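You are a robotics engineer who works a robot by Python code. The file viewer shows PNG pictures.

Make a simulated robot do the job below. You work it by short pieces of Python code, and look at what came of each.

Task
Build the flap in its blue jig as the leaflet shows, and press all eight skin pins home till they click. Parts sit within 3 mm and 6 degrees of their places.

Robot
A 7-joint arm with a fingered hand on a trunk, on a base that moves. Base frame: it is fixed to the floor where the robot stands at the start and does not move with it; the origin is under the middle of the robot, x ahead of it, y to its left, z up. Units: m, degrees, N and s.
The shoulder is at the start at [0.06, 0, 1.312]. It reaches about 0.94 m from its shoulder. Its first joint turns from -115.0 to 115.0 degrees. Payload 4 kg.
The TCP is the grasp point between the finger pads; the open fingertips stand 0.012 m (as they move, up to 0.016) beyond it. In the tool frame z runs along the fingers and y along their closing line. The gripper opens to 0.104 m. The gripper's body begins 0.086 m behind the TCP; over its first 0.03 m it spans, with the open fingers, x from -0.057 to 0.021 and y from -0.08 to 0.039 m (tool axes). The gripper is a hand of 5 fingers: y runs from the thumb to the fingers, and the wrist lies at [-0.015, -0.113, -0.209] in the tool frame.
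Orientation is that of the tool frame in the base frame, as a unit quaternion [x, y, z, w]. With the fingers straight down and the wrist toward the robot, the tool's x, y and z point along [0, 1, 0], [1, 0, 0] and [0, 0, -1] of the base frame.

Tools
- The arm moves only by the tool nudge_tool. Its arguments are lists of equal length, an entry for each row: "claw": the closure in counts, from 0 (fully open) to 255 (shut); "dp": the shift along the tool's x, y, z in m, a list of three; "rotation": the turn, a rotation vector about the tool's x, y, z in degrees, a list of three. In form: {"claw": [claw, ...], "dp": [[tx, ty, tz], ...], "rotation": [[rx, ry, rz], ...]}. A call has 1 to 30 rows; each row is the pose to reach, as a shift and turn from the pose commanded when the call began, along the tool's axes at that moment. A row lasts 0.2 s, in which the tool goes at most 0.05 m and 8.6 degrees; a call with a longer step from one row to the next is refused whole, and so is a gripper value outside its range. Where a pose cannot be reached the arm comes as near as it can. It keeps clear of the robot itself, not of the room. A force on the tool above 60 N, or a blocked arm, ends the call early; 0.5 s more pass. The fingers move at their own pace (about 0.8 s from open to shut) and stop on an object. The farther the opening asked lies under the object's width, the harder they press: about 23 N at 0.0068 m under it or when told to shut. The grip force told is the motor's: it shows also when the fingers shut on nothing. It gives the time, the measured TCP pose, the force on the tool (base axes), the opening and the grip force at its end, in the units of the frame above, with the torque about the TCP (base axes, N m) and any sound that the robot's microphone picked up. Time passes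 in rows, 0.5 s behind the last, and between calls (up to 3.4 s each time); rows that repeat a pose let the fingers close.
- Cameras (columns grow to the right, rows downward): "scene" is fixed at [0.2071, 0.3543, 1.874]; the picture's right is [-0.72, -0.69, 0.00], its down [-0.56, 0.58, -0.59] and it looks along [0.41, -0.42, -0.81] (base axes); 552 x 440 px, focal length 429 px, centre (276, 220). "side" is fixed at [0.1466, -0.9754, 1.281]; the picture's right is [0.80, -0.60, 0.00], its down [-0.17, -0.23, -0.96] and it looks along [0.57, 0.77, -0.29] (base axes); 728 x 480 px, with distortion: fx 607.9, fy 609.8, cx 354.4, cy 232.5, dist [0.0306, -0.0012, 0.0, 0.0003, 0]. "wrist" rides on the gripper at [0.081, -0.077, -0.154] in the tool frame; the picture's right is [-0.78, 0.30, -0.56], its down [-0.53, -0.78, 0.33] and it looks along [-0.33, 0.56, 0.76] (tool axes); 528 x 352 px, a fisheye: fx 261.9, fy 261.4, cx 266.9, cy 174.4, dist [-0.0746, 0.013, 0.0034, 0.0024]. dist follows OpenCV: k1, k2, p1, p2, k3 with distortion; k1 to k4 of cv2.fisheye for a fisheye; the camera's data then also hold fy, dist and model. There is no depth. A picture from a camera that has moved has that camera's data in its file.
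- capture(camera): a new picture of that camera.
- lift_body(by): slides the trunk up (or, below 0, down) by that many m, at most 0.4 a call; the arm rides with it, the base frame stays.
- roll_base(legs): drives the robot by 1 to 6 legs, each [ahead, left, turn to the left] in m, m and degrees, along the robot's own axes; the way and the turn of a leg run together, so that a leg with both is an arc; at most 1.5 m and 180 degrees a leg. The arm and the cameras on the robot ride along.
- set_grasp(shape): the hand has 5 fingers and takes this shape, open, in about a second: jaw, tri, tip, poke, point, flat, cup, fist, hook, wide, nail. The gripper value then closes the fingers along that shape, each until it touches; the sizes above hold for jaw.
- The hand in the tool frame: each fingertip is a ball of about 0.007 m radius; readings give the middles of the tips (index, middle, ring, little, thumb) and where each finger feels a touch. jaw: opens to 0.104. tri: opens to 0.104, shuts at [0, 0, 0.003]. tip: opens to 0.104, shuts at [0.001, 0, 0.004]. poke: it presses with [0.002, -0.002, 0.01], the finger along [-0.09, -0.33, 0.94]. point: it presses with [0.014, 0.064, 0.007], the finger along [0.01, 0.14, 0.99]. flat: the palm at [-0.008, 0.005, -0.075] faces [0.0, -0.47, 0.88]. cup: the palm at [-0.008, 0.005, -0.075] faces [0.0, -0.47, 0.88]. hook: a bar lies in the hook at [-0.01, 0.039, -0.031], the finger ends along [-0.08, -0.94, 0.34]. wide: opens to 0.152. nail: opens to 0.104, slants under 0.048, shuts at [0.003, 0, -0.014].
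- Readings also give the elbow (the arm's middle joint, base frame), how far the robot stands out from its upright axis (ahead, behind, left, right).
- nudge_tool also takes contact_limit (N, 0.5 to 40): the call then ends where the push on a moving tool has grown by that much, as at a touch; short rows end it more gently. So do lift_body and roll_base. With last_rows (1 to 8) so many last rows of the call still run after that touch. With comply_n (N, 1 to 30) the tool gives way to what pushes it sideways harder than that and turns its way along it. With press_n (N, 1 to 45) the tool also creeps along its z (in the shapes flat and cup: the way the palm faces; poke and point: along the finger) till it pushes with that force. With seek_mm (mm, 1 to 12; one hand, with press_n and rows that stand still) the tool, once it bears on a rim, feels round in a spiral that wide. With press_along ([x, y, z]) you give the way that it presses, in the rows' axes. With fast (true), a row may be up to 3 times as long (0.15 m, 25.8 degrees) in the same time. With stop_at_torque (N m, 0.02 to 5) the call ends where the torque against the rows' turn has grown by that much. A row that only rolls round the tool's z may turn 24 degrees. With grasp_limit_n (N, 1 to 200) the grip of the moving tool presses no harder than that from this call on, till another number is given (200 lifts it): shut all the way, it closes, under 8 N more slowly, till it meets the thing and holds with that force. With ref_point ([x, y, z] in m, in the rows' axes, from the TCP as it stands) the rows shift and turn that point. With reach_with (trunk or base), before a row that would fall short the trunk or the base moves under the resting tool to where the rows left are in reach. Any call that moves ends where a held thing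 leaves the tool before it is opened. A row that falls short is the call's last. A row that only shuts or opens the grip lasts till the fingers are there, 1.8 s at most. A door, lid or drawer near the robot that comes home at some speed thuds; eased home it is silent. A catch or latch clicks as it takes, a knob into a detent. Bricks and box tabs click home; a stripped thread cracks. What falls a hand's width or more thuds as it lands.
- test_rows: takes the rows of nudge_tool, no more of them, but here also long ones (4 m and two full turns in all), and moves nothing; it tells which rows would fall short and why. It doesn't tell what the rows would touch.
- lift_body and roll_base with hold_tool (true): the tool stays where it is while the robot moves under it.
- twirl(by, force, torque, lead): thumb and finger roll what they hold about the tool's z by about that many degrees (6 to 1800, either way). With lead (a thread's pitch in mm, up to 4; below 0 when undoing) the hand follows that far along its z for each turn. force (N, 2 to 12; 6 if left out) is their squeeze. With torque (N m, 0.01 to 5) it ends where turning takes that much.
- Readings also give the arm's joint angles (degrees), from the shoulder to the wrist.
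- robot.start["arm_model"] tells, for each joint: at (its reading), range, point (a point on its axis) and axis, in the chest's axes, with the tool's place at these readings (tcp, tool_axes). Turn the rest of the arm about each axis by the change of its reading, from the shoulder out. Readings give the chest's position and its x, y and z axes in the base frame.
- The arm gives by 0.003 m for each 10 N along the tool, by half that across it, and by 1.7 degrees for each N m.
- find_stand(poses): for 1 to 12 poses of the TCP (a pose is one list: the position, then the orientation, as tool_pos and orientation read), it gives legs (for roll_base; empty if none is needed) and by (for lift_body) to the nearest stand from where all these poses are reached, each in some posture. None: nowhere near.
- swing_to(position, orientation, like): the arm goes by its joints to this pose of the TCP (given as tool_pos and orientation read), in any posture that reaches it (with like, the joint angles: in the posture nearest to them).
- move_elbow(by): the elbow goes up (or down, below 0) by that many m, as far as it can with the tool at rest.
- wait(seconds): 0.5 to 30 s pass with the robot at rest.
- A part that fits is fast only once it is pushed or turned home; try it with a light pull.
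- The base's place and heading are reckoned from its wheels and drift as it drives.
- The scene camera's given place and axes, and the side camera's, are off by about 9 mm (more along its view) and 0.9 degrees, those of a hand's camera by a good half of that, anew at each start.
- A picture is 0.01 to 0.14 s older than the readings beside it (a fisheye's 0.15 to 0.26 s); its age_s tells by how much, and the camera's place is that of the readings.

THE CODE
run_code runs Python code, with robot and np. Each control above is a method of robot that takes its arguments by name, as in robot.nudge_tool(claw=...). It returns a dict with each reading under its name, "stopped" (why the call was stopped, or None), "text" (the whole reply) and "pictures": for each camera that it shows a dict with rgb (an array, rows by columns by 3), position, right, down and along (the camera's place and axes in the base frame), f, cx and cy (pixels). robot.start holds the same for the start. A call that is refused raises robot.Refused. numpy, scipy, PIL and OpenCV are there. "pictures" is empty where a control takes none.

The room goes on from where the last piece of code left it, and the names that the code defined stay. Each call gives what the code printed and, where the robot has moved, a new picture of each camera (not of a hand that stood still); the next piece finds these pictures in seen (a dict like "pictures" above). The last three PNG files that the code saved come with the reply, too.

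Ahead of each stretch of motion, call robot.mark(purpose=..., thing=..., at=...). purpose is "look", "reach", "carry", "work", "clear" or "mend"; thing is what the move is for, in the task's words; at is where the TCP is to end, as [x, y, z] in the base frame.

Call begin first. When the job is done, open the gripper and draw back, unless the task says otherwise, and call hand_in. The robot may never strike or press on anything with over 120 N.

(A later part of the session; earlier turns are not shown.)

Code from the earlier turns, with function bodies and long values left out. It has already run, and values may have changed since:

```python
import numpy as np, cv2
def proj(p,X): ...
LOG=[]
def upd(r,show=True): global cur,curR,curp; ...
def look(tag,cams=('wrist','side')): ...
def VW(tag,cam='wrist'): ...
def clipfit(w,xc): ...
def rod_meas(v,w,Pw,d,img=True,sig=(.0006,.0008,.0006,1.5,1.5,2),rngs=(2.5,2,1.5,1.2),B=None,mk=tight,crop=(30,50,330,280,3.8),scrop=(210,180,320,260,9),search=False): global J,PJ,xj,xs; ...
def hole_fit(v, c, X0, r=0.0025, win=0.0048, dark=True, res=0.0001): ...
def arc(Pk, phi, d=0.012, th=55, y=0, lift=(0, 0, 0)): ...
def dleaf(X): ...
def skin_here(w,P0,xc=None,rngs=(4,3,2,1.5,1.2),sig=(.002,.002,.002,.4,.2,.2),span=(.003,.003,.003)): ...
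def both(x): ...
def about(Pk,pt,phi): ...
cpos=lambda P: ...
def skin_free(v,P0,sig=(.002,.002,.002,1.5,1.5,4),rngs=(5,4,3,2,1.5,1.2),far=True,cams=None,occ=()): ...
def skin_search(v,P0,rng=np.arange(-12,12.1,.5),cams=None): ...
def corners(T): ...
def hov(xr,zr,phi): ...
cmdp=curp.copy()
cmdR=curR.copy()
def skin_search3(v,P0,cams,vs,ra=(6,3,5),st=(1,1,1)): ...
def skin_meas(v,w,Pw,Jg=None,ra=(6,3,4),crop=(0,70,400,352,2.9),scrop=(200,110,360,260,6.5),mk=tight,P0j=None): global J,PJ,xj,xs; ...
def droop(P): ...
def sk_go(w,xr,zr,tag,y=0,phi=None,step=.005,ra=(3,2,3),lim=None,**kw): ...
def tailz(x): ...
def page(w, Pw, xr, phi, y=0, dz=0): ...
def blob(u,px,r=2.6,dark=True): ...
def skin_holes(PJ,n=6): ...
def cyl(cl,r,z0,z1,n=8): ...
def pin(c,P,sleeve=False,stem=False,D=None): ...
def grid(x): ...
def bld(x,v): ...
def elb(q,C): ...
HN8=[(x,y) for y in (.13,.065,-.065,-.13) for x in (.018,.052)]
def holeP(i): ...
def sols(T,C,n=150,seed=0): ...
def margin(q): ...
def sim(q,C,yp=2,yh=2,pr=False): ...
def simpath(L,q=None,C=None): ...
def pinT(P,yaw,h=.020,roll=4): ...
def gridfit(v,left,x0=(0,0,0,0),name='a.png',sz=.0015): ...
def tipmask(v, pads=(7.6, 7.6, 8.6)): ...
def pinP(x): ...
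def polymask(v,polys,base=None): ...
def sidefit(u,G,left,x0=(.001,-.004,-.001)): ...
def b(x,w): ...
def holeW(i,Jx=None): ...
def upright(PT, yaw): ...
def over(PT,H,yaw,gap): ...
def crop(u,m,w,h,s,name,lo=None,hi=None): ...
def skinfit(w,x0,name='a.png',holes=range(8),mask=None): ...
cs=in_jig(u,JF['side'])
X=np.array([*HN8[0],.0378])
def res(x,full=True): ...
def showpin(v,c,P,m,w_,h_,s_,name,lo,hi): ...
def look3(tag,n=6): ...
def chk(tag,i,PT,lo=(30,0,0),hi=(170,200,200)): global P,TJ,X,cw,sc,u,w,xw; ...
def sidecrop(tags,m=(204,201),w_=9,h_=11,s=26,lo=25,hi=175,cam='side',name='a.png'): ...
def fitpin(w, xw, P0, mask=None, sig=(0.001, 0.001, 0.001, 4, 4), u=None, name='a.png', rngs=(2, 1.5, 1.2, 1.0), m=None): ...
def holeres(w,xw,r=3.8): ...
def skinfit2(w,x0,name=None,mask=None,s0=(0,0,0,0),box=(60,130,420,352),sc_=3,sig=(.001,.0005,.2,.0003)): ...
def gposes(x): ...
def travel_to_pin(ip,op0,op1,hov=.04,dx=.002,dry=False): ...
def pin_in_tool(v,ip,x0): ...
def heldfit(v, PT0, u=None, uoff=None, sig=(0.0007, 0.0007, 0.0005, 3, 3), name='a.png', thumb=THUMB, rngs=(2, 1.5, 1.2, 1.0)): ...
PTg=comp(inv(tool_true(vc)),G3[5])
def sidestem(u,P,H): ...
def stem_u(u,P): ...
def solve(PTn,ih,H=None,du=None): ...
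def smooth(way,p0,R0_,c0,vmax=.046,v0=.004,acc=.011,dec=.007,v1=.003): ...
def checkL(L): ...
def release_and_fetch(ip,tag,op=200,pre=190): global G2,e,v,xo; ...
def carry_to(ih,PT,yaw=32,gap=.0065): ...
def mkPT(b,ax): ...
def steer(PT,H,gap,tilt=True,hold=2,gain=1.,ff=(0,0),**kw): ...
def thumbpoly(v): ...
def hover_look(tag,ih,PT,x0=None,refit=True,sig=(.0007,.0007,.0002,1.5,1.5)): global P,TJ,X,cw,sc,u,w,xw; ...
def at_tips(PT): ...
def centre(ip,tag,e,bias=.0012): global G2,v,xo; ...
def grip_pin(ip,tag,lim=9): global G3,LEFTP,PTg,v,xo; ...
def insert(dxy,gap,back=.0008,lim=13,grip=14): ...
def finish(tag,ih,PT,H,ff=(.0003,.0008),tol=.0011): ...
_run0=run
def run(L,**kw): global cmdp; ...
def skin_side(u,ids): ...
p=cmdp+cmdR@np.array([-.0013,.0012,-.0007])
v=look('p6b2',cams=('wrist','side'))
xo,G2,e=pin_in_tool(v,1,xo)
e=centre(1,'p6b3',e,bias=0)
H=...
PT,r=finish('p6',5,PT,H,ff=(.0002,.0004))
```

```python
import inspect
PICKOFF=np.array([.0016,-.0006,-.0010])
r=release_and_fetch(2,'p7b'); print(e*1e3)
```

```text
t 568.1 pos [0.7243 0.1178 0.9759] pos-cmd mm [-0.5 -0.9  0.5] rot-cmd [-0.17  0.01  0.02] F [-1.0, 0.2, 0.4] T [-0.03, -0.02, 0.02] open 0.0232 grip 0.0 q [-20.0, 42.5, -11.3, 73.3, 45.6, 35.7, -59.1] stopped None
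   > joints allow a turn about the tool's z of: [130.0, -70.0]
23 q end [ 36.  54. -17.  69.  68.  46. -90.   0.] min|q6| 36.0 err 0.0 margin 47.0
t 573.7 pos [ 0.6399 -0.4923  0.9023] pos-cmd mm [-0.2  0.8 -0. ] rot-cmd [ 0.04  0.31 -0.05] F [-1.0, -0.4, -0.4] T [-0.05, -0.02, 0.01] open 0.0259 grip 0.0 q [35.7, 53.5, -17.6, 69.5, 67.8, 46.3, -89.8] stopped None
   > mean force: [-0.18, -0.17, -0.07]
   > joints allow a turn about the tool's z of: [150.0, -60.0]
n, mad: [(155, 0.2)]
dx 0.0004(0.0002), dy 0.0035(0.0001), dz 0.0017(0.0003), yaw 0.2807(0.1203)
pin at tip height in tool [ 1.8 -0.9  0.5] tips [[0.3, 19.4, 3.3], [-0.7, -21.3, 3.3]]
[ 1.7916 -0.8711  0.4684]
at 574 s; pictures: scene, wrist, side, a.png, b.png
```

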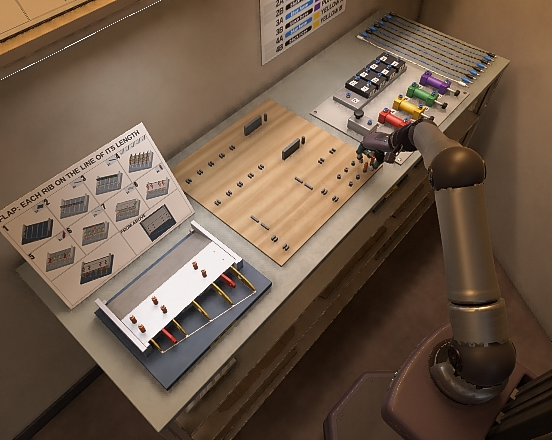

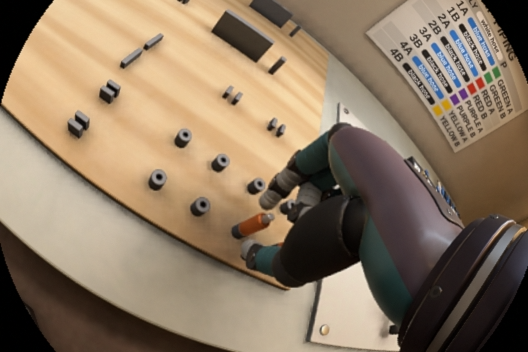

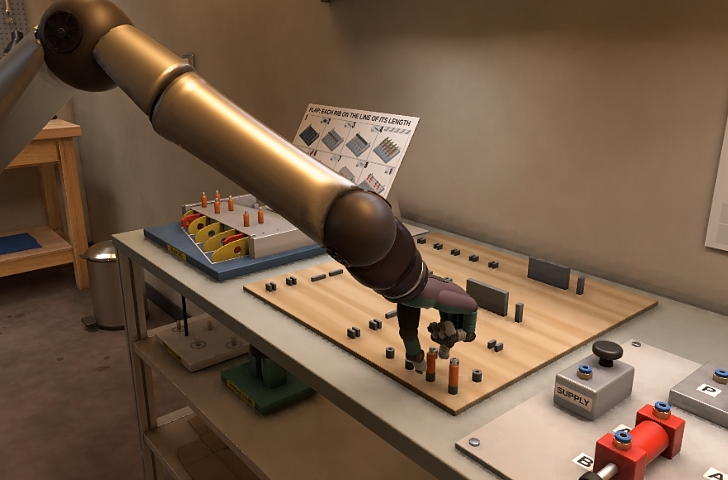

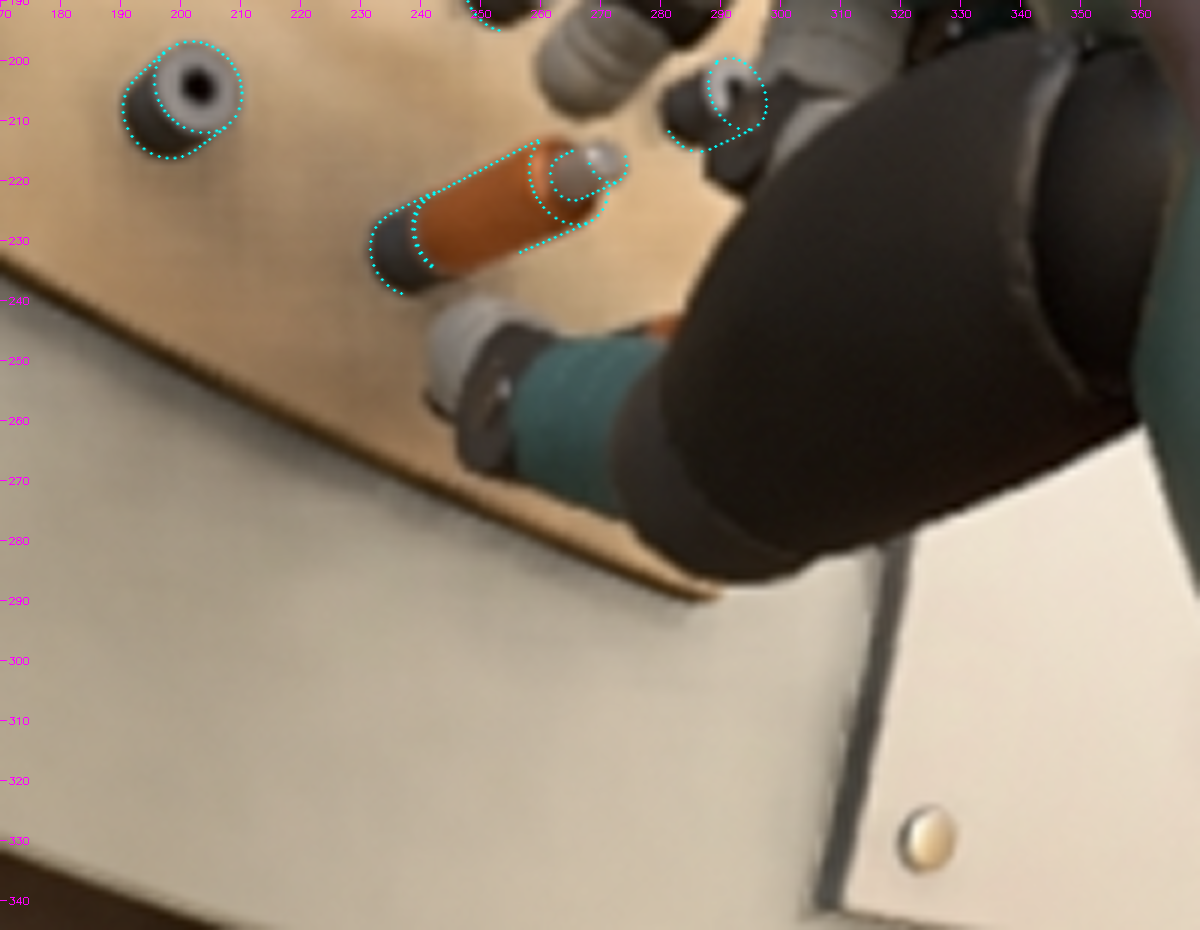

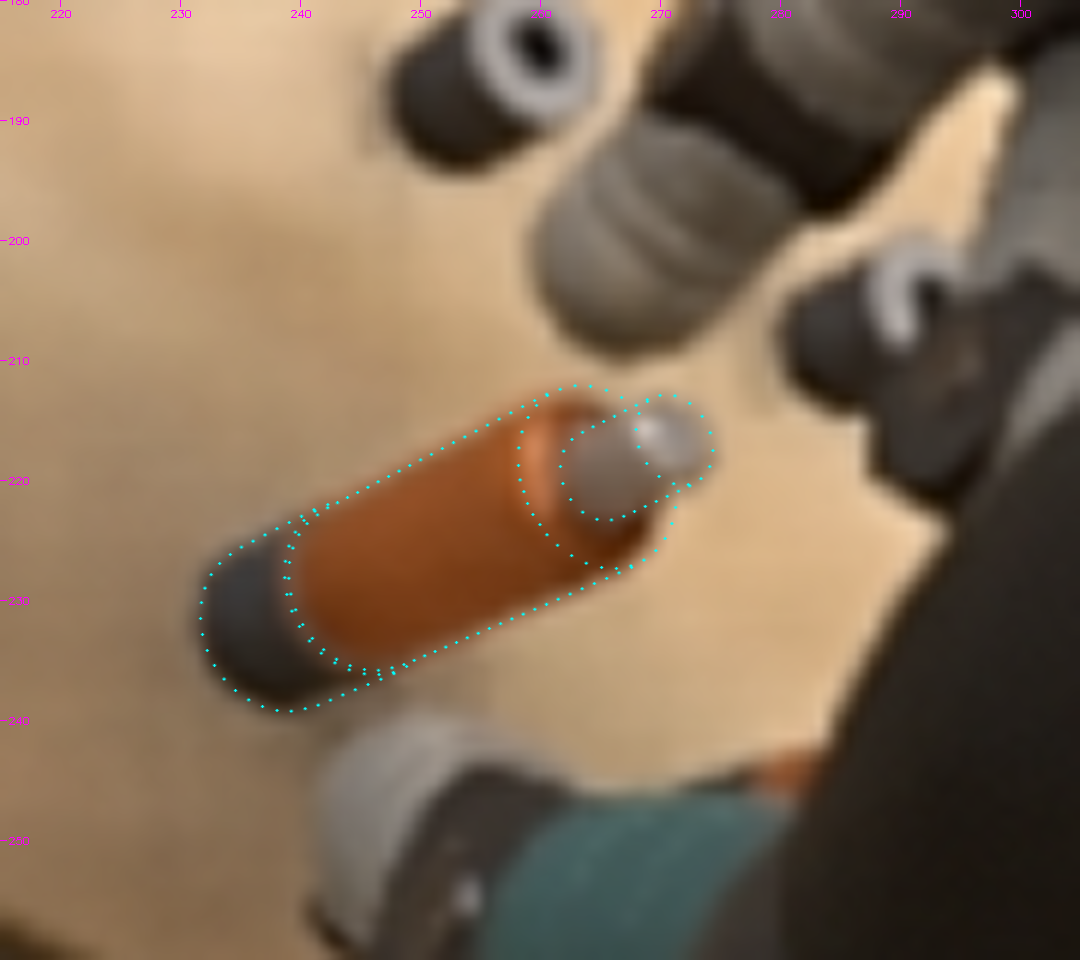

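```python
ok=grip_pin(2,'p7c')
```

```text
t 575.7 pos [ 0.6397 -0.4923  0.9022] pos-cmd mm [-0.4  0.8 -0.1] rot-cmd [ 0.04  0.31 -0.05] F [0.3, -0.2, 0.0] T [-0.02, 0.01, 0.02] open 0.0056 grip 8.5 q [35.7, 53.5, -17.6, 69.5, 67.8, 46.2, -89.8] stopped None
   > mean force: [0.12, 0.03, -0.07]
   > touch: [[0.0028, 0.0057, 0.0037], -, -, -, [0.0012, -0.0062, 0.0033]]
   > joints allow a turn about the tool's z of: [150.0, -60.0]
n, mad: [(128, 0.19)]
dx 0.0006(0.0002), dy 0.0030(0.0001), dz 0.0016(0.0004), yaw 0.3632(0.1287)
pin at tip height in tool [ 1.2 -0.3  0.4] tips [[0.4, 9.5, 3.1], [-0.2, -11.7, 3.5]]
   ok True [ 1.2 -2.  19.3]
at 576 s; pictures: scene, wrist, side, a.png, c.png
```

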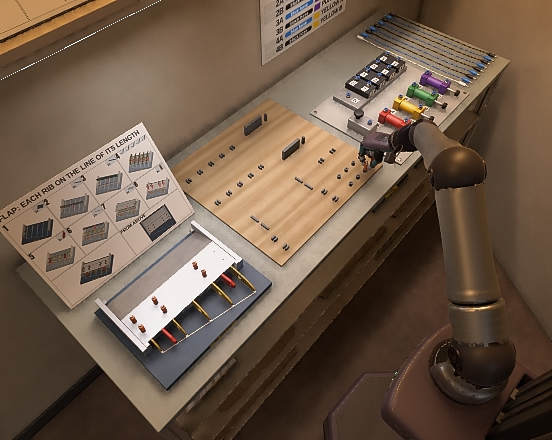

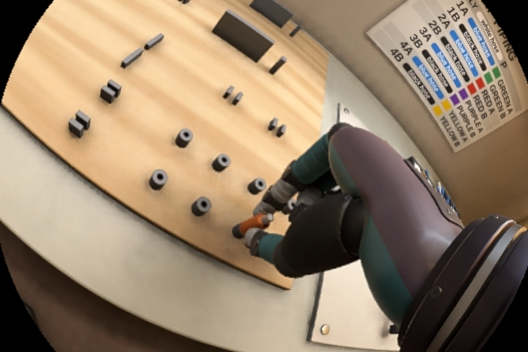

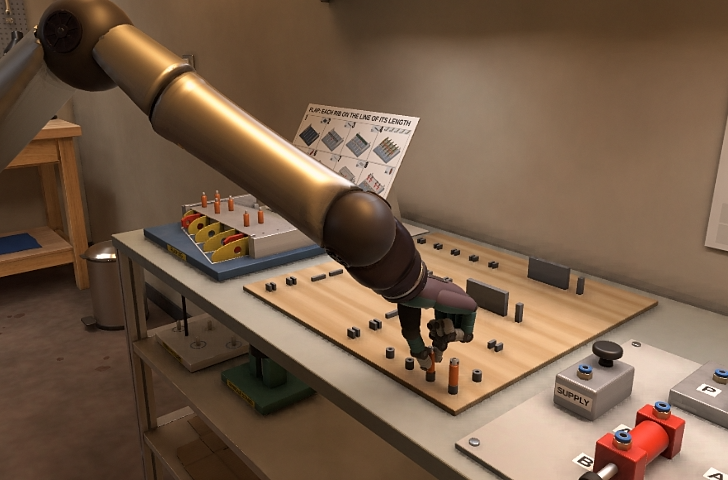

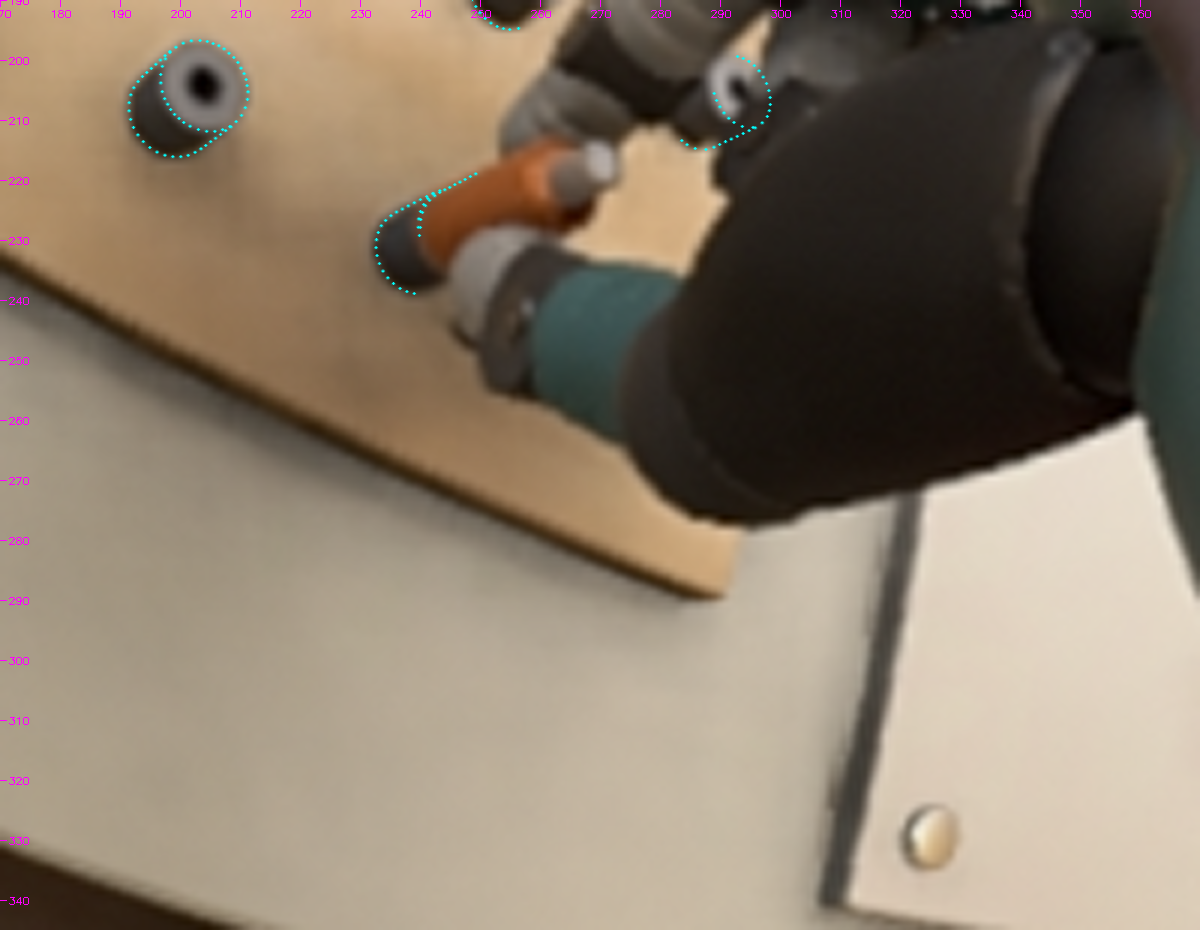

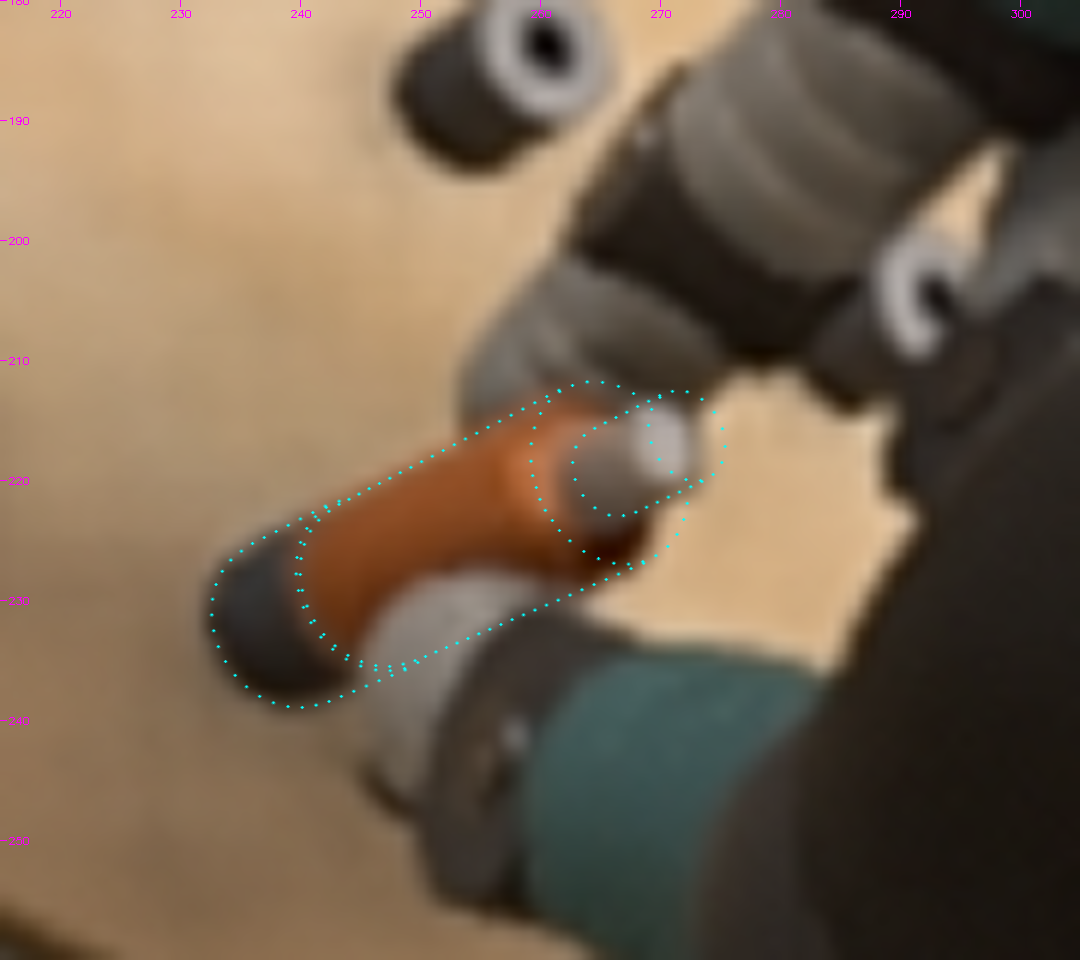

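```python
for x in LOG[-62:]:
    if x['grip_force']>3:
        t=np.array(x['fingertips'])[[0,4]]*1e3; tc=x['touch']
        f=lambda a: (np.array(a)*1e3).round(1).tolist() if a is not None and not isinstance(a,str) else None
        print(round(x['clock']),np.round(x['tool_pos'],3).tolist(),x['grip_force'],t.round(1).tolist(),f(tc[0]),f(tc[4]),'SNAP' if 'snap' in x['text'] else '')
```

```text
434 [0.68, 0.302, 0.947] 9.2 [[8.2, 3.5, 3.6], [0.1, 0.4, 0.2]] None None 
435 [0.682, 0.3, 0.943] 9.1 [[8.2, 3.5, 3.6], [1.0, 1.4, 0.6]] [6.7, 12.7, -9.4] None 
436 [0.681, 0.301, 0.95] 8.5 [[8.0, 2.5, 2.8], [1.0, 1.4, 0.6]] None None 
440 [0.669, 0.314, 0.951] 8.5 [[8.0, 2.5, 2.8], [-0.2, 0.8, -0.1]] None None 
441 [0.669, 0.314, 0.948] 9.0 [[8.0, 2.5, 2.8], [-0.2, 0.8, -0.1]] None None 
443 [0.669, 0.313, 0.942] 8.8 [[8.0, 2.5, 2.8], [-0.2, 0.8, -0.1]] None None 
444 [0.669, 0.314, 0.94] 9.0 [[8.0, 2.5, 2.8], [-0.2, 0.8, -0.1]] [6.8, 7.4, -3.3] None 
445 [0.67, 0.314, 0.939] 9.0 [[8.0, 2.5, 2.8], [-0.2, 0.8, -0.1]] [7.1, 12.3, -10.1] None 
446 [0.667, 0.315, 0.931] 9.2 [[8.1, 2.3, 2.6], [0.1, 2.6, -0.6]] [7.4, 14.1, -12.7] None SNAP
460 [0.682, -0.451, 0.902] 6.7 [[0.6, 10.9, 3.5], [1.0, -13.0, 2.4]] [1.6, 6.3, 2.3] [0.4, -5.4, 1.9] 
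461 [0.682, -0.451, 0.902] 14.5 [[1.7, 10.2, 3.5], [-0.9, -11.5, 0.9]] [0.6, 6.0, 2.6] [0.1, -5.8, 2.3] 
463 [0.683, -0.452, 0.952] 14.9 [[1.7, 10.2, 3.5], [0.5, -10.4, 2.6]] [1.0, 5.9, 2.1] [0.8, -6.0, 1.4] 
469 [0.718, 0.312, 0.96] 15.0 [[0.9, 10.1, 3.1], [0.5, -10.4, 2.6]] [0.7, 6.0, 3.3] [0.6, -5.9, 2.5] 
470 [0.717, 0.313, 0.956] 15.0 [[0.9, 10.1, 3.1], [0.5, -10.4, 2.6]] [0.8, 5.6, 3.0] [0.7, -5.7, 2.2] 
471 [0.718, 0.313, 0.949] 14.9 [[0.9, 10.1, 3.1], [0.5, -10.4, 2.6]] [1.0, 6.6, 3.1] [0.8, -5.4, 1.6] 
473 [0.718, 0.314, 0.94] 15.4 [[0.9, 10.1, 3.1], [-0.8, -10.0, 2.4]] [1.7, 6.8, 3.0] [0.8, -5.1, 2.3] SNAP
483 [0.684, -0.488, 0.903] 11.8 [[1.2, 9.6, 2.9], [-0.6, -10.6, 2.3]] [0.6, 4.2, 2.8] [-1.7, -5.1, 2.8] 
486 [0.685, -0.49, 0.903] 15.8 [[2.3, 10.4, 3.2], [-0.4, -11.2, 1.8]] [1.6, 6.0, 3.0] [0.0, -5.7, 1.6] 
492 [0.684, 0.248, 0.961] 15.1 [[2.3, 10.4, 3.2], [0.9, -11.4, 1.6]] [1.9, 5.8, 3.4] [1.2, -5.5, 1.4] 
493 [0.685, 0.244, 0.953] 14.6 [[2.3, 10.4, 3.2], [0.9, -11.4, 1.6]] [2.2, 5.3, 3.2] [1.1, -4.5, 1.9] 
494 [0.686, 0.246, 0.952] 14.7 [[2.3, 10.4, 3.2], [0.9, -11.4, 1.6]] [2.0, 5.5, 3.3] [0.7, -5.3, 1.9] 
496 [0.689, 0.246, 0.946] 15.1 [[2.3, 10.4, 3.2], [-0.3, -9.5, 2.5]] [1.7, 6.2, 2.3] [0.3, -4.5, 2.7] 
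497 [0.688, 0.247, 0.938] 14.6 [[2.3, 10.4, 3.2], [-0.3, -9.5, 2.5]] [2.4, 6.0, 2.7] [0.5, -5.1, 2.2] SNAP
508 [0.685, -0.526, 0.902] 15.1 [[1.2, 9.1, 2.7], [0.4, -10.1, 2.5]] [1.0, 4.9, 2.8] [1.2, -6.6, 2.5] 
514 [0.72, 0.249, 0.959] 6.6 [[2.6, 9.0, 4.2], [-7.5, -10.7, 1.2]] [0.5, 5.4, 3.3] [-5.3, -5.1, 1.9] 
519 [0.721, 0.249, 0.944] 6.1 [[1.3, 9.5, 4.2], [-5.1, -11.4, 2.2]] [-0.1, 5.2, 4.0] [-4.1, -5.8, 3.6] 
523 [0.723, 0.247, 0.945] 11.3 [[1.3, 10.6, 2.9], [-0.3, -11.2, 1.9]] [1.0, 6.4, 1.8] [1.1, -6.3, 2.0] 
524 [0.722, 0.247, 0.942] 14.1 [[1.7, 10.8, 2.9], [-0.1, -10.5, 1.4]] [1.3, 6.7, 3.0] [1.0, -5.5, 1.6] 
525 [0.721, 0.248, 0.937] 13.6 [[2.0, 9.7, 2.8], [-0.1, -10.5, 1.4]] [0.8, 5.8, 3.0] [1.5, -4.9, 1.7] SNAP
534 [0.635, -0.415, 0.904] 9.0 [[0.8, 9.9, 4.1], [0.5, -11.5, 2.9]] [-0.3, 5.1, 3.6] [0.9, -6.0, 2.1] 
540 [0.692, 0.117, 0.96] 8.6 [[0.8, 9.9, 4.1], [0.5, -11.5, 2.9]] [0.5, 6.3, 4.2] [0.7, -6.0, 3.0] 
540 [0.692, 0.117, 0.956] 9.3 [[0.8, 9.9, 4.1], [0.5, -11.5, 2.9]] [0.1, 5.4, 4.7] [1.7, -6.1, 2.6] 
542 [0.696, 0.118, 0.948] 9.5 [[2.6, 7.0, 4.1], [-1.0, -10.5, 2.9]] [2.3, 4.7, 3.3] [-0.8, -6.3, 3.3] 
544 [0.693, 0.117, 0.939] 14.0 [[0.9, 6.9, 4.4], [1.0, -10.0, 2.0]] [1.6, 5.1, 2.8] [2.2, -6.6, 2.8] SNAP
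553 [0.636, -0.453, 0.902] 7.1 [[1.5, 9.3, 3.9], [0.0, -12.4, 2.4]] [0.0, 4.5, 4.2] [-0.5, -7.3, 2.3] 
556 [0.637, -0.455, 0.904] 9.0 [[0.6, 9.1, 3.4], [0.2, -10.3, 2.6]] [1.0, 6.3, 2.8] [0.6, -5.8, 3.3] 
562 [0.728, 0.117, 0.959] 8.8 [[0.6, 9.1, 3.4], [0.2, -10.3, 2.6]] [1.4, 6.0, 3.6] [1.2, -6.8, 2.9] 
563 [0.727, 0.119, 0.954] 9.0 [[0.6, 9.1, 3.4], [0.2, -10.3, 2.6]] [0.9, 5.6, 2.9] [0.3, -6.3, 2.7] 
565 [0.726, 0.12, 0.947] 8.6 [[0.6, 9.1, 3.4], [0.2, -10.3, 2.6]] [1.6, 6.7, 3.6] [-1.1, -5.9, 3.8] 
566 [0.725, 0.118, 0.939] 13.8 [[0.6, 9.1, 3.4], [-0.4, -10.1, 3.3]] [0.0, 6.3, 2.6] [-0.1, -4.8, 3.6] SNAP
576 [0.64, -0.492, 0.902] 8.5 [[0.4, 9.5, 3.1], [-0.2, -11.7, 3.5]] [2.8, 5.7, 3.7] [1.2, -6.2, 3.3]
at 576 s; pictures: none, as the robot has not moved
```

```python
r=carry_to(6,PTg,yaw=42); PTn=hover_look('p7e',6,PTg,sig=(.0007,.0007,.0002,3,3)); PT,H,d=solve(PTn,6)
```

```text
23 q end [-10.  38.  -6.  86.  56.  32. -78.   0.] min|q6| 32.0 err 0.0 margin 50.0
t 581.2 pos [0.6957 0.0509 0.9568] pos-cmd mm [-0.1 -0.3  0.4] rot-cmd [-0.05 -0.24 -0.21] F [-0.8, -0.3, -0.6] T [-0.03, -0.01, 0.01] open 0.0055 grip 9.1 q [-9.6, 37.4, -5.3, 86.1, 55.4, 32.0, -77.3] stopped None
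   > mean force: [0.17, 0.0, 0.11]
   > touch: [[0.0025, 0.0053, 0.0044], -, -, -, [0.0021, -0.006, 0.0026]]
   > joints allow a turn about the tool's z of: [170.0, -100.0]
[[0.4, 9.5, 3.1], [1.0, -11.0, 3.8]]
n, mad: [(33, 0.25)]
x 0.6927(0.0004), y 0.0536(0.0003), z 0.9380(0.0002), rx -0.5044(0.7741), ry -1.0969(0.9549)
   in tool: bottom [ 2.5 -2.1 19.3] axis [1.  4.5] tip [ 2.3 -2.9 30.2]
n, mad: [(1782, 0.3)]
jx 0.6712(0.0000), jy 0.1828(0.0000), jz 0.8820(0.0001), jyaw 2.7307(0.0201), rx 0.0779(0.0328), ry 0.0114(0.0331)
hole residuals {}
tip-nominal hole [-2.5 -0.3  7.3] tilt [-1.1  0.6]
   stem rows [[0.11, 159.5], [0.09, 163.25], [0.11, 101.75]]
   hole wrist [-0.64 -0.51  0.  ] side says 1.21 -> [-0.21 -0.53  0.  ]
   depth corr 0.4 tip-hole [-2.   0.3  7. ]
at 581 s; pictures: scene, wrist, side, a.png, b.png
```

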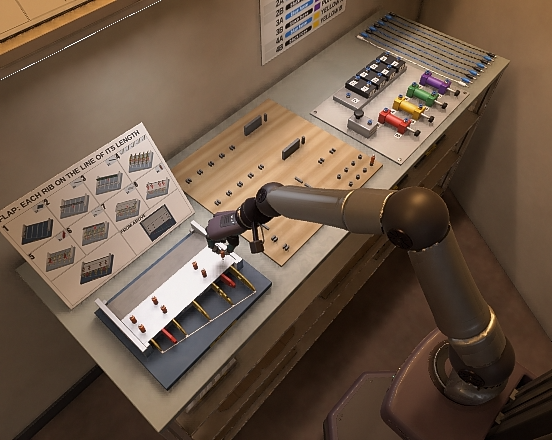

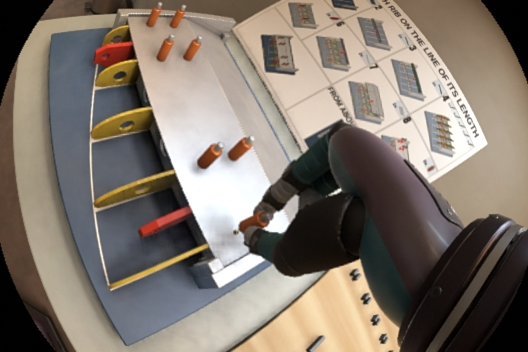

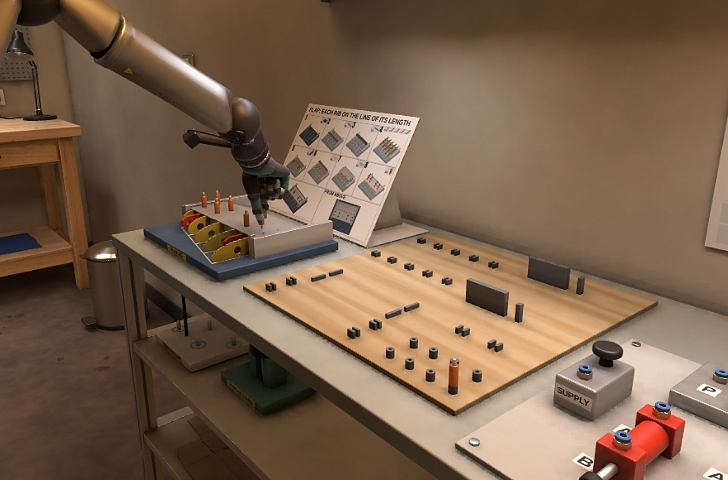

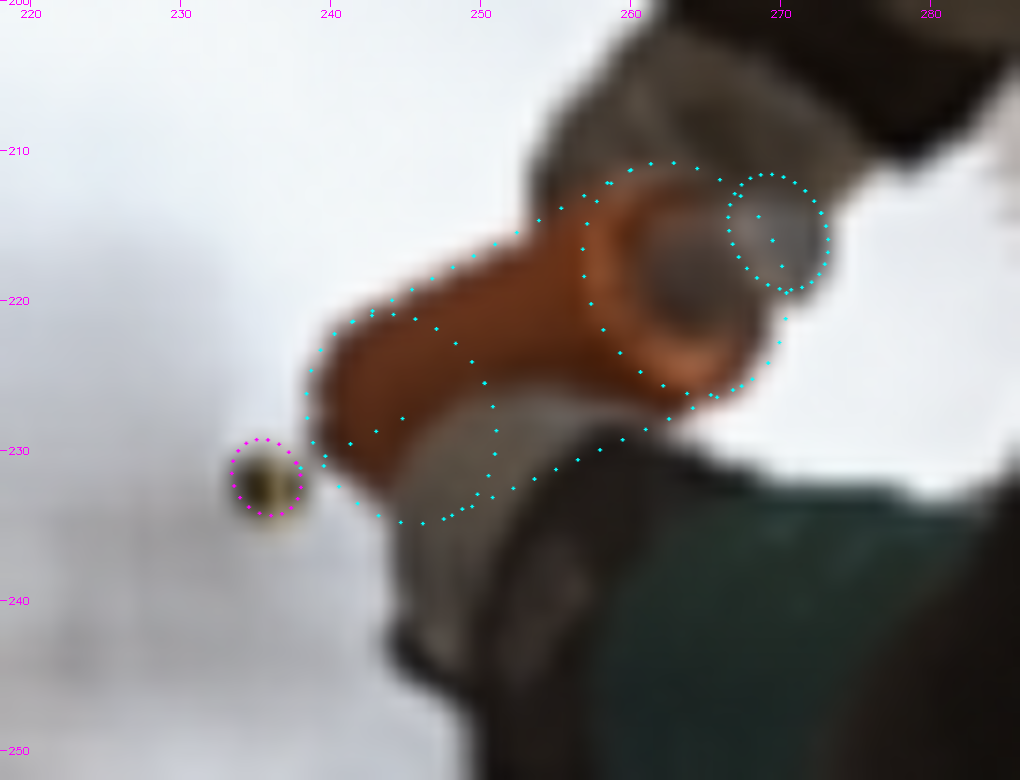

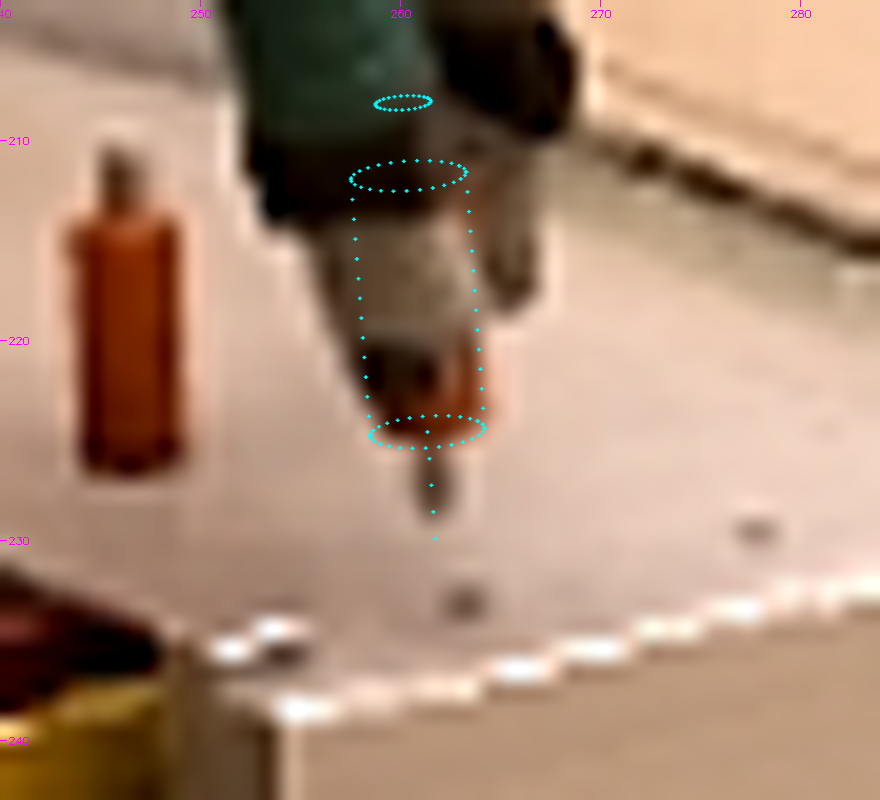

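```python
H=X+np.array([-.00005,-.00045,0])
PT,r=finish('p7',6,PT,H,ff=(.0002,.0004))
```

```text
steer mm [ 2.4  0.3 -5. ] deg [0.6 1.1 0. ]
t 582.1 pos [0.6991 0.0506 0.9509] pos-cmd mm [ 0.3 -0.6 -0.4] rot-cmd [-0.08 -0.1  -0.16] F [0.2, 0.3, -0.4] T [0.02, 0.0, 0.0] open 0.0051 grip 9.3 q [-9.2, 38.9, -5.3, 84.6, 55.3, 33.2, -76.5] stopped None
   > mean force: [0.15, -0.14, -0.38]
   > touch: [[0.0024, 0.0056, 0.0044], -, -, -, [0.0023, -0.0064, 0.0035]]
   > joints allow a turn about the tool's z of: [160.0, -100.0]
[[0.4, 9.5, 3.1], [0.6, -12.4, 2.9]]
n, mad: [(1787, 0.29)]
jx 0.6721(0.0000), jy 0.1816(0.0000), jz 0.8820(0.0001), jyaw 2.7113(0.0201), rx 0.1414(0.0323), ry -0.0049(0.0325)
hole residuals {}
tip-nominal hole [ 1.  -0.2  1.2] tilt [-0.  0.]
   stem rows [[0.24, 138.25], [0.3, 114.0], [0.29, 121.5], [0.3, 51.25]]
   depth corr 1.0 tip-hole [1.7 0.3 0.4]
   steer mm [-1.4 -0.3  1.3] deg [0. 0. 0.]
t 582.9 pos [0.6971 0.0509 0.9522] pos-cmd mm [-0.3 -0.  -0.4] rot-cmd [-0.08 -0.1  -0.16] F [-0.2, 0.4, -1.3] T [-0.01, 0.0, 0.0] open 0.0051 grip 9.1 q [-9.2, 38.6, -5.2, 84.9, 55.3, 33.1, -76.6] stopped None
   > touch: [[0.0021, 0.0051, 0.0039], -, -, -, [0.0014, -0.0057, 0.003]]
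   > joints allow a turn about the tool's z of: [160.0, -100.0]
[[0.4, 9.5, 3.1], [0.6, -12.4, 2.9]]
n, mad: [(1768, 0.28)]
jx 0.6711(0.0000), jy 0.1827(0.0000), jz 0.8816(0.0001), jyaw 2.7835(0.0201), rx 0.0478(0.0326), ry 0.0434(0.0330)
hole residuals {}
tip-nominal hole [ 0.1 -0.8  0.4] tilt [-0.1 -0. ]
   stem rows [[-0.04, 119.25], [0.01, 119.75], [0.1, 26.12]]
   depth corr -0.0 tip-hole [ 0.1 -0.4  0.4]
t 584.5 pos [0.6985 0.0498 0.9474] pos-cmd mm [ 1.2 -1.4  2.2] rot-cmd [-0.08 -0.1  -0.16] F [0.5, -0.1, 1.6] T [0.0, 0.0, -0.02] open 0.0052 grip 9.3 q [-8.8, 39.0, -4.6, 85.3, 55.8, 32.4, -77.5] stopped None
   > touch: [[0.002, 0.0055, 0.0045], -, -, -, [0.0024, -0.0069, 0.0031]]
   > joints allow a turn about the tool's z of: [160.0, -100.0]
   depth at first resistance mm 3.9
t 586.0 pos [0.6987 0.0503 0.9374] pos-cmd mm [ 2.2 -0.6  5.6] rot-cmd [ 0.19 -0.34 -0.16] F [-1.5, -1.1, 10.0] T [-0.02, 0.03, 0.05] open 0.0052 grip 14.1 q [-8.1, 40.2, -3.5, 85.3, 56.8, 31.4, -79.1] stopped None
   > touch: [[0.0016, 0.0053, 0.0039], -, -, -, [0.0007, -0.0054, 0.0035]]
   > joints allow a turn about the tool's z of: [170.0, -100.0]
   > heard: snap
   depth mm 13.9
[[0.4, 9.5, 3.1], [-1.3, -10.5, 2.6]]
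n, mad: [(1733, 0.3)]
jx 0.6712(0.0000), jy 0.1818(0.0000), jz 0.8802(0.0001), jyaw 2.7623(0.0198), rx 0.0414(0.0307), ry -0.1490(0.0315)
hole residuals {}
tip-nominal hole [  0.2   0.5 -13.1] tilt [-0.1 -0.2]
at 586 s; pictures: scene, wrist, side, c.png, a.png, b.png
```

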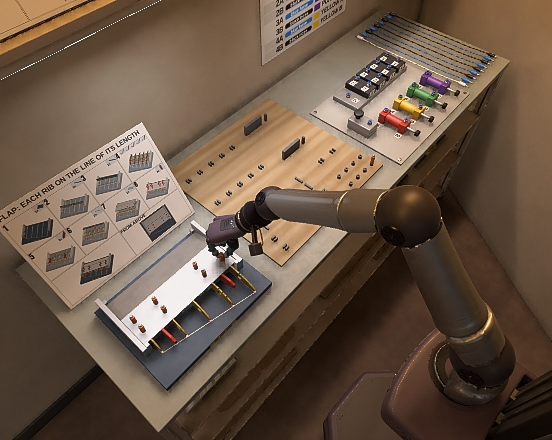

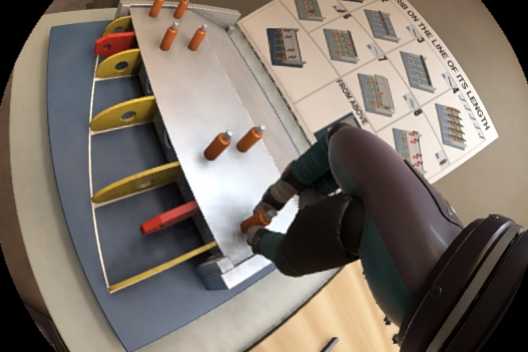

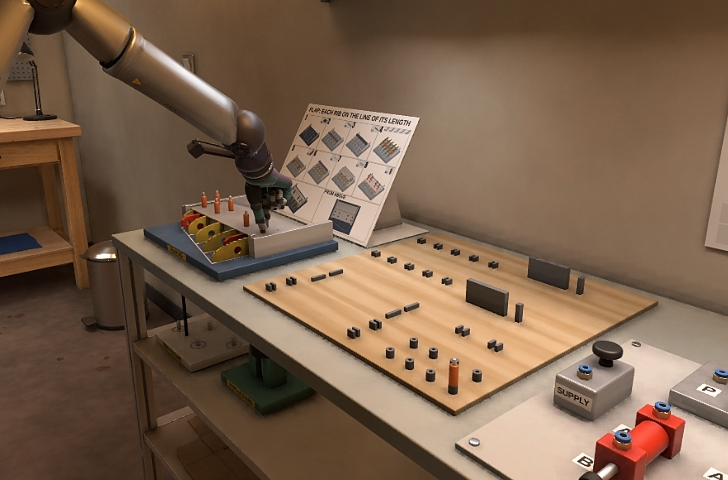

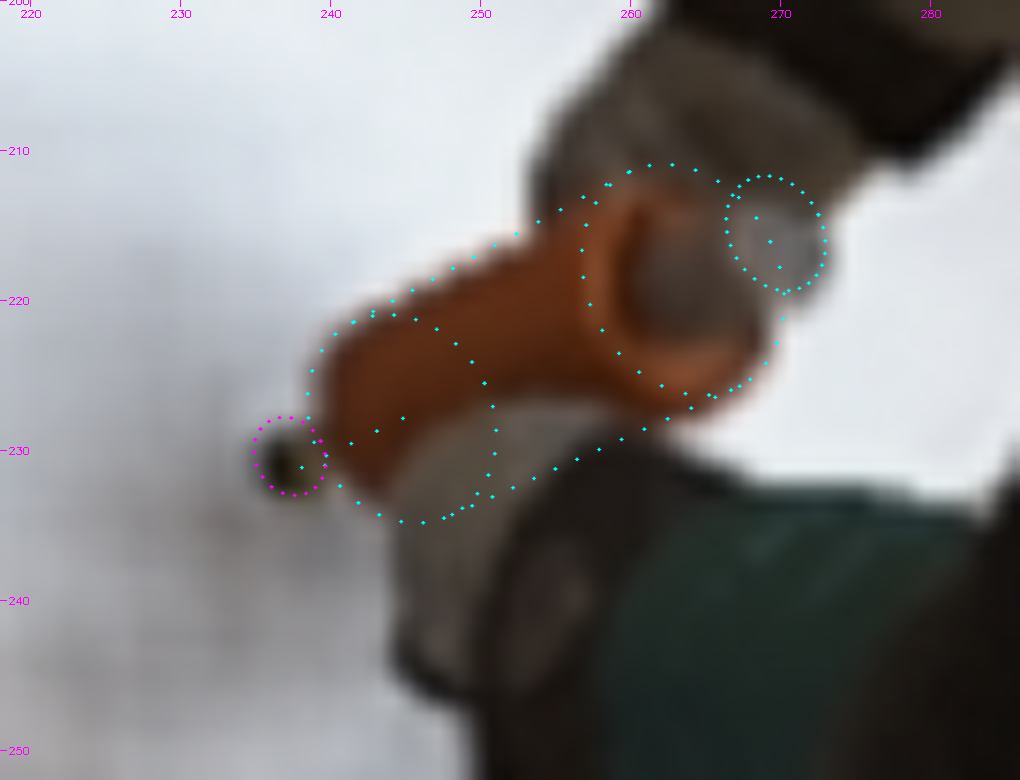

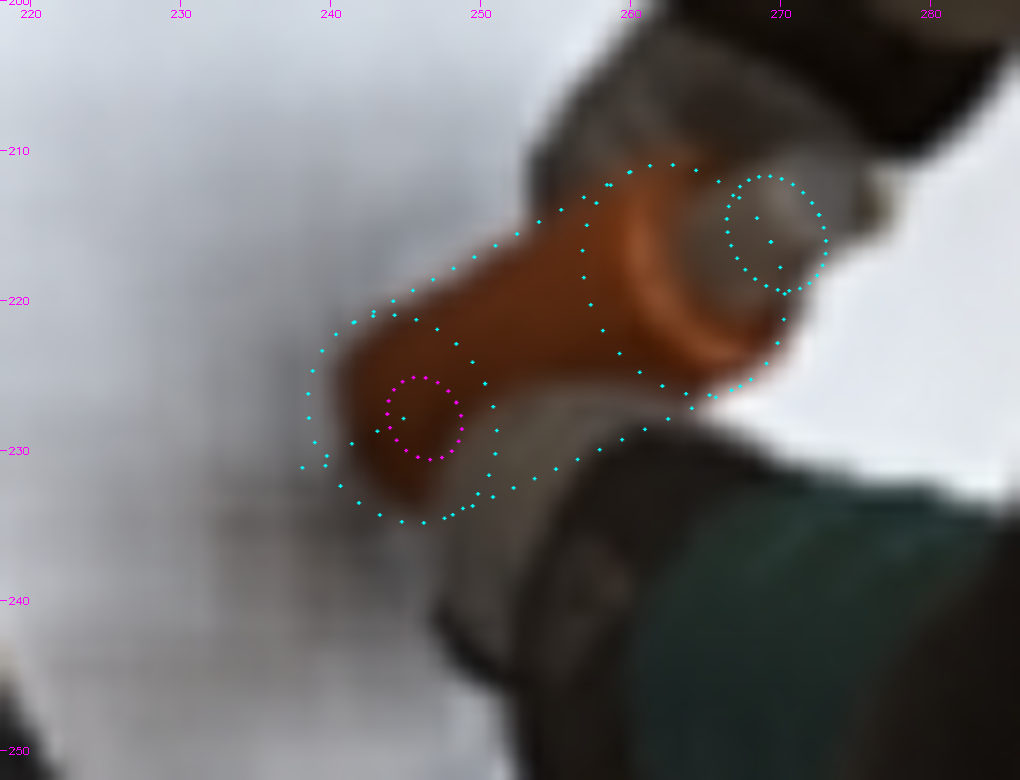

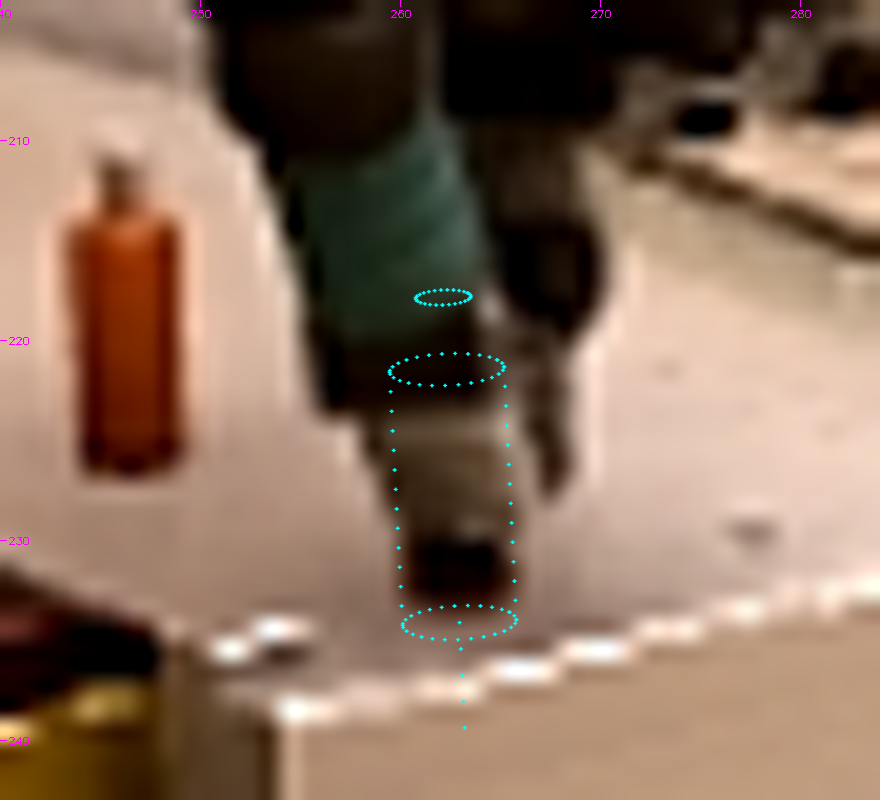

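```python
PICKOFF=np.array([.0014,-.0004,-.0004])
r=release_and_fetch(3,'p8b'); print(e*1e3)
```

```text
t 587.7 pos [0.6977 0.0514 0.9741] pos-cmd mm [0.1 0.8 0.7] rot-cmd [-0.08 -0.1  -0.16] F [-0.4, 0.0, -0.5] T [-0.02, -0.02, 0.03] open 0.0257 grip 0.1 q [-10.7, 36.9, -7.6, 84.0, 53.7, 35.6, -73.7] stopped None
   > joints allow a turn about the tool's z of: [160.0, -100.0]
22 q end [ 39.  58. -19.  60.  67.  51. -87.   0.] min|q6| 37.0 err 0.0 margin 48.0
t 592.9 pos [ 0.6404 -0.5319  0.9041] pos-cmd mm [-1.3 -1.1  1.2] rot-cmd [ 0.05 -0.01 -0.13] F [0.4, -0.5, -0.1] T [0.03, 0.0, 0.02] open 0.0268 grip 0.1 q [39.1, 57.8, -18.3, 61.0, 66.3, 50.3, -87.1] stopped None
   > mean force: [0.21, -0.16, -0.03]
   > joints allow a turn about the tool's z of: [140.0, -40.0]
n, mad: [(201, 0.18)]
dx 0.0017(0.0002), dy 0.0043(0.0001), dz 0.0007(0.0002), yaw 0.3004(0.0860)
pin at tip height in tool [3.4 0.8 2.5] tips [[-0.3, 19.5, 4.3], [-0.2, -21.2, 3.0]]
[3.441  0.8444 2.5483]
at 593 s; pictures: scene, wrist, side, a.png, b.png
```

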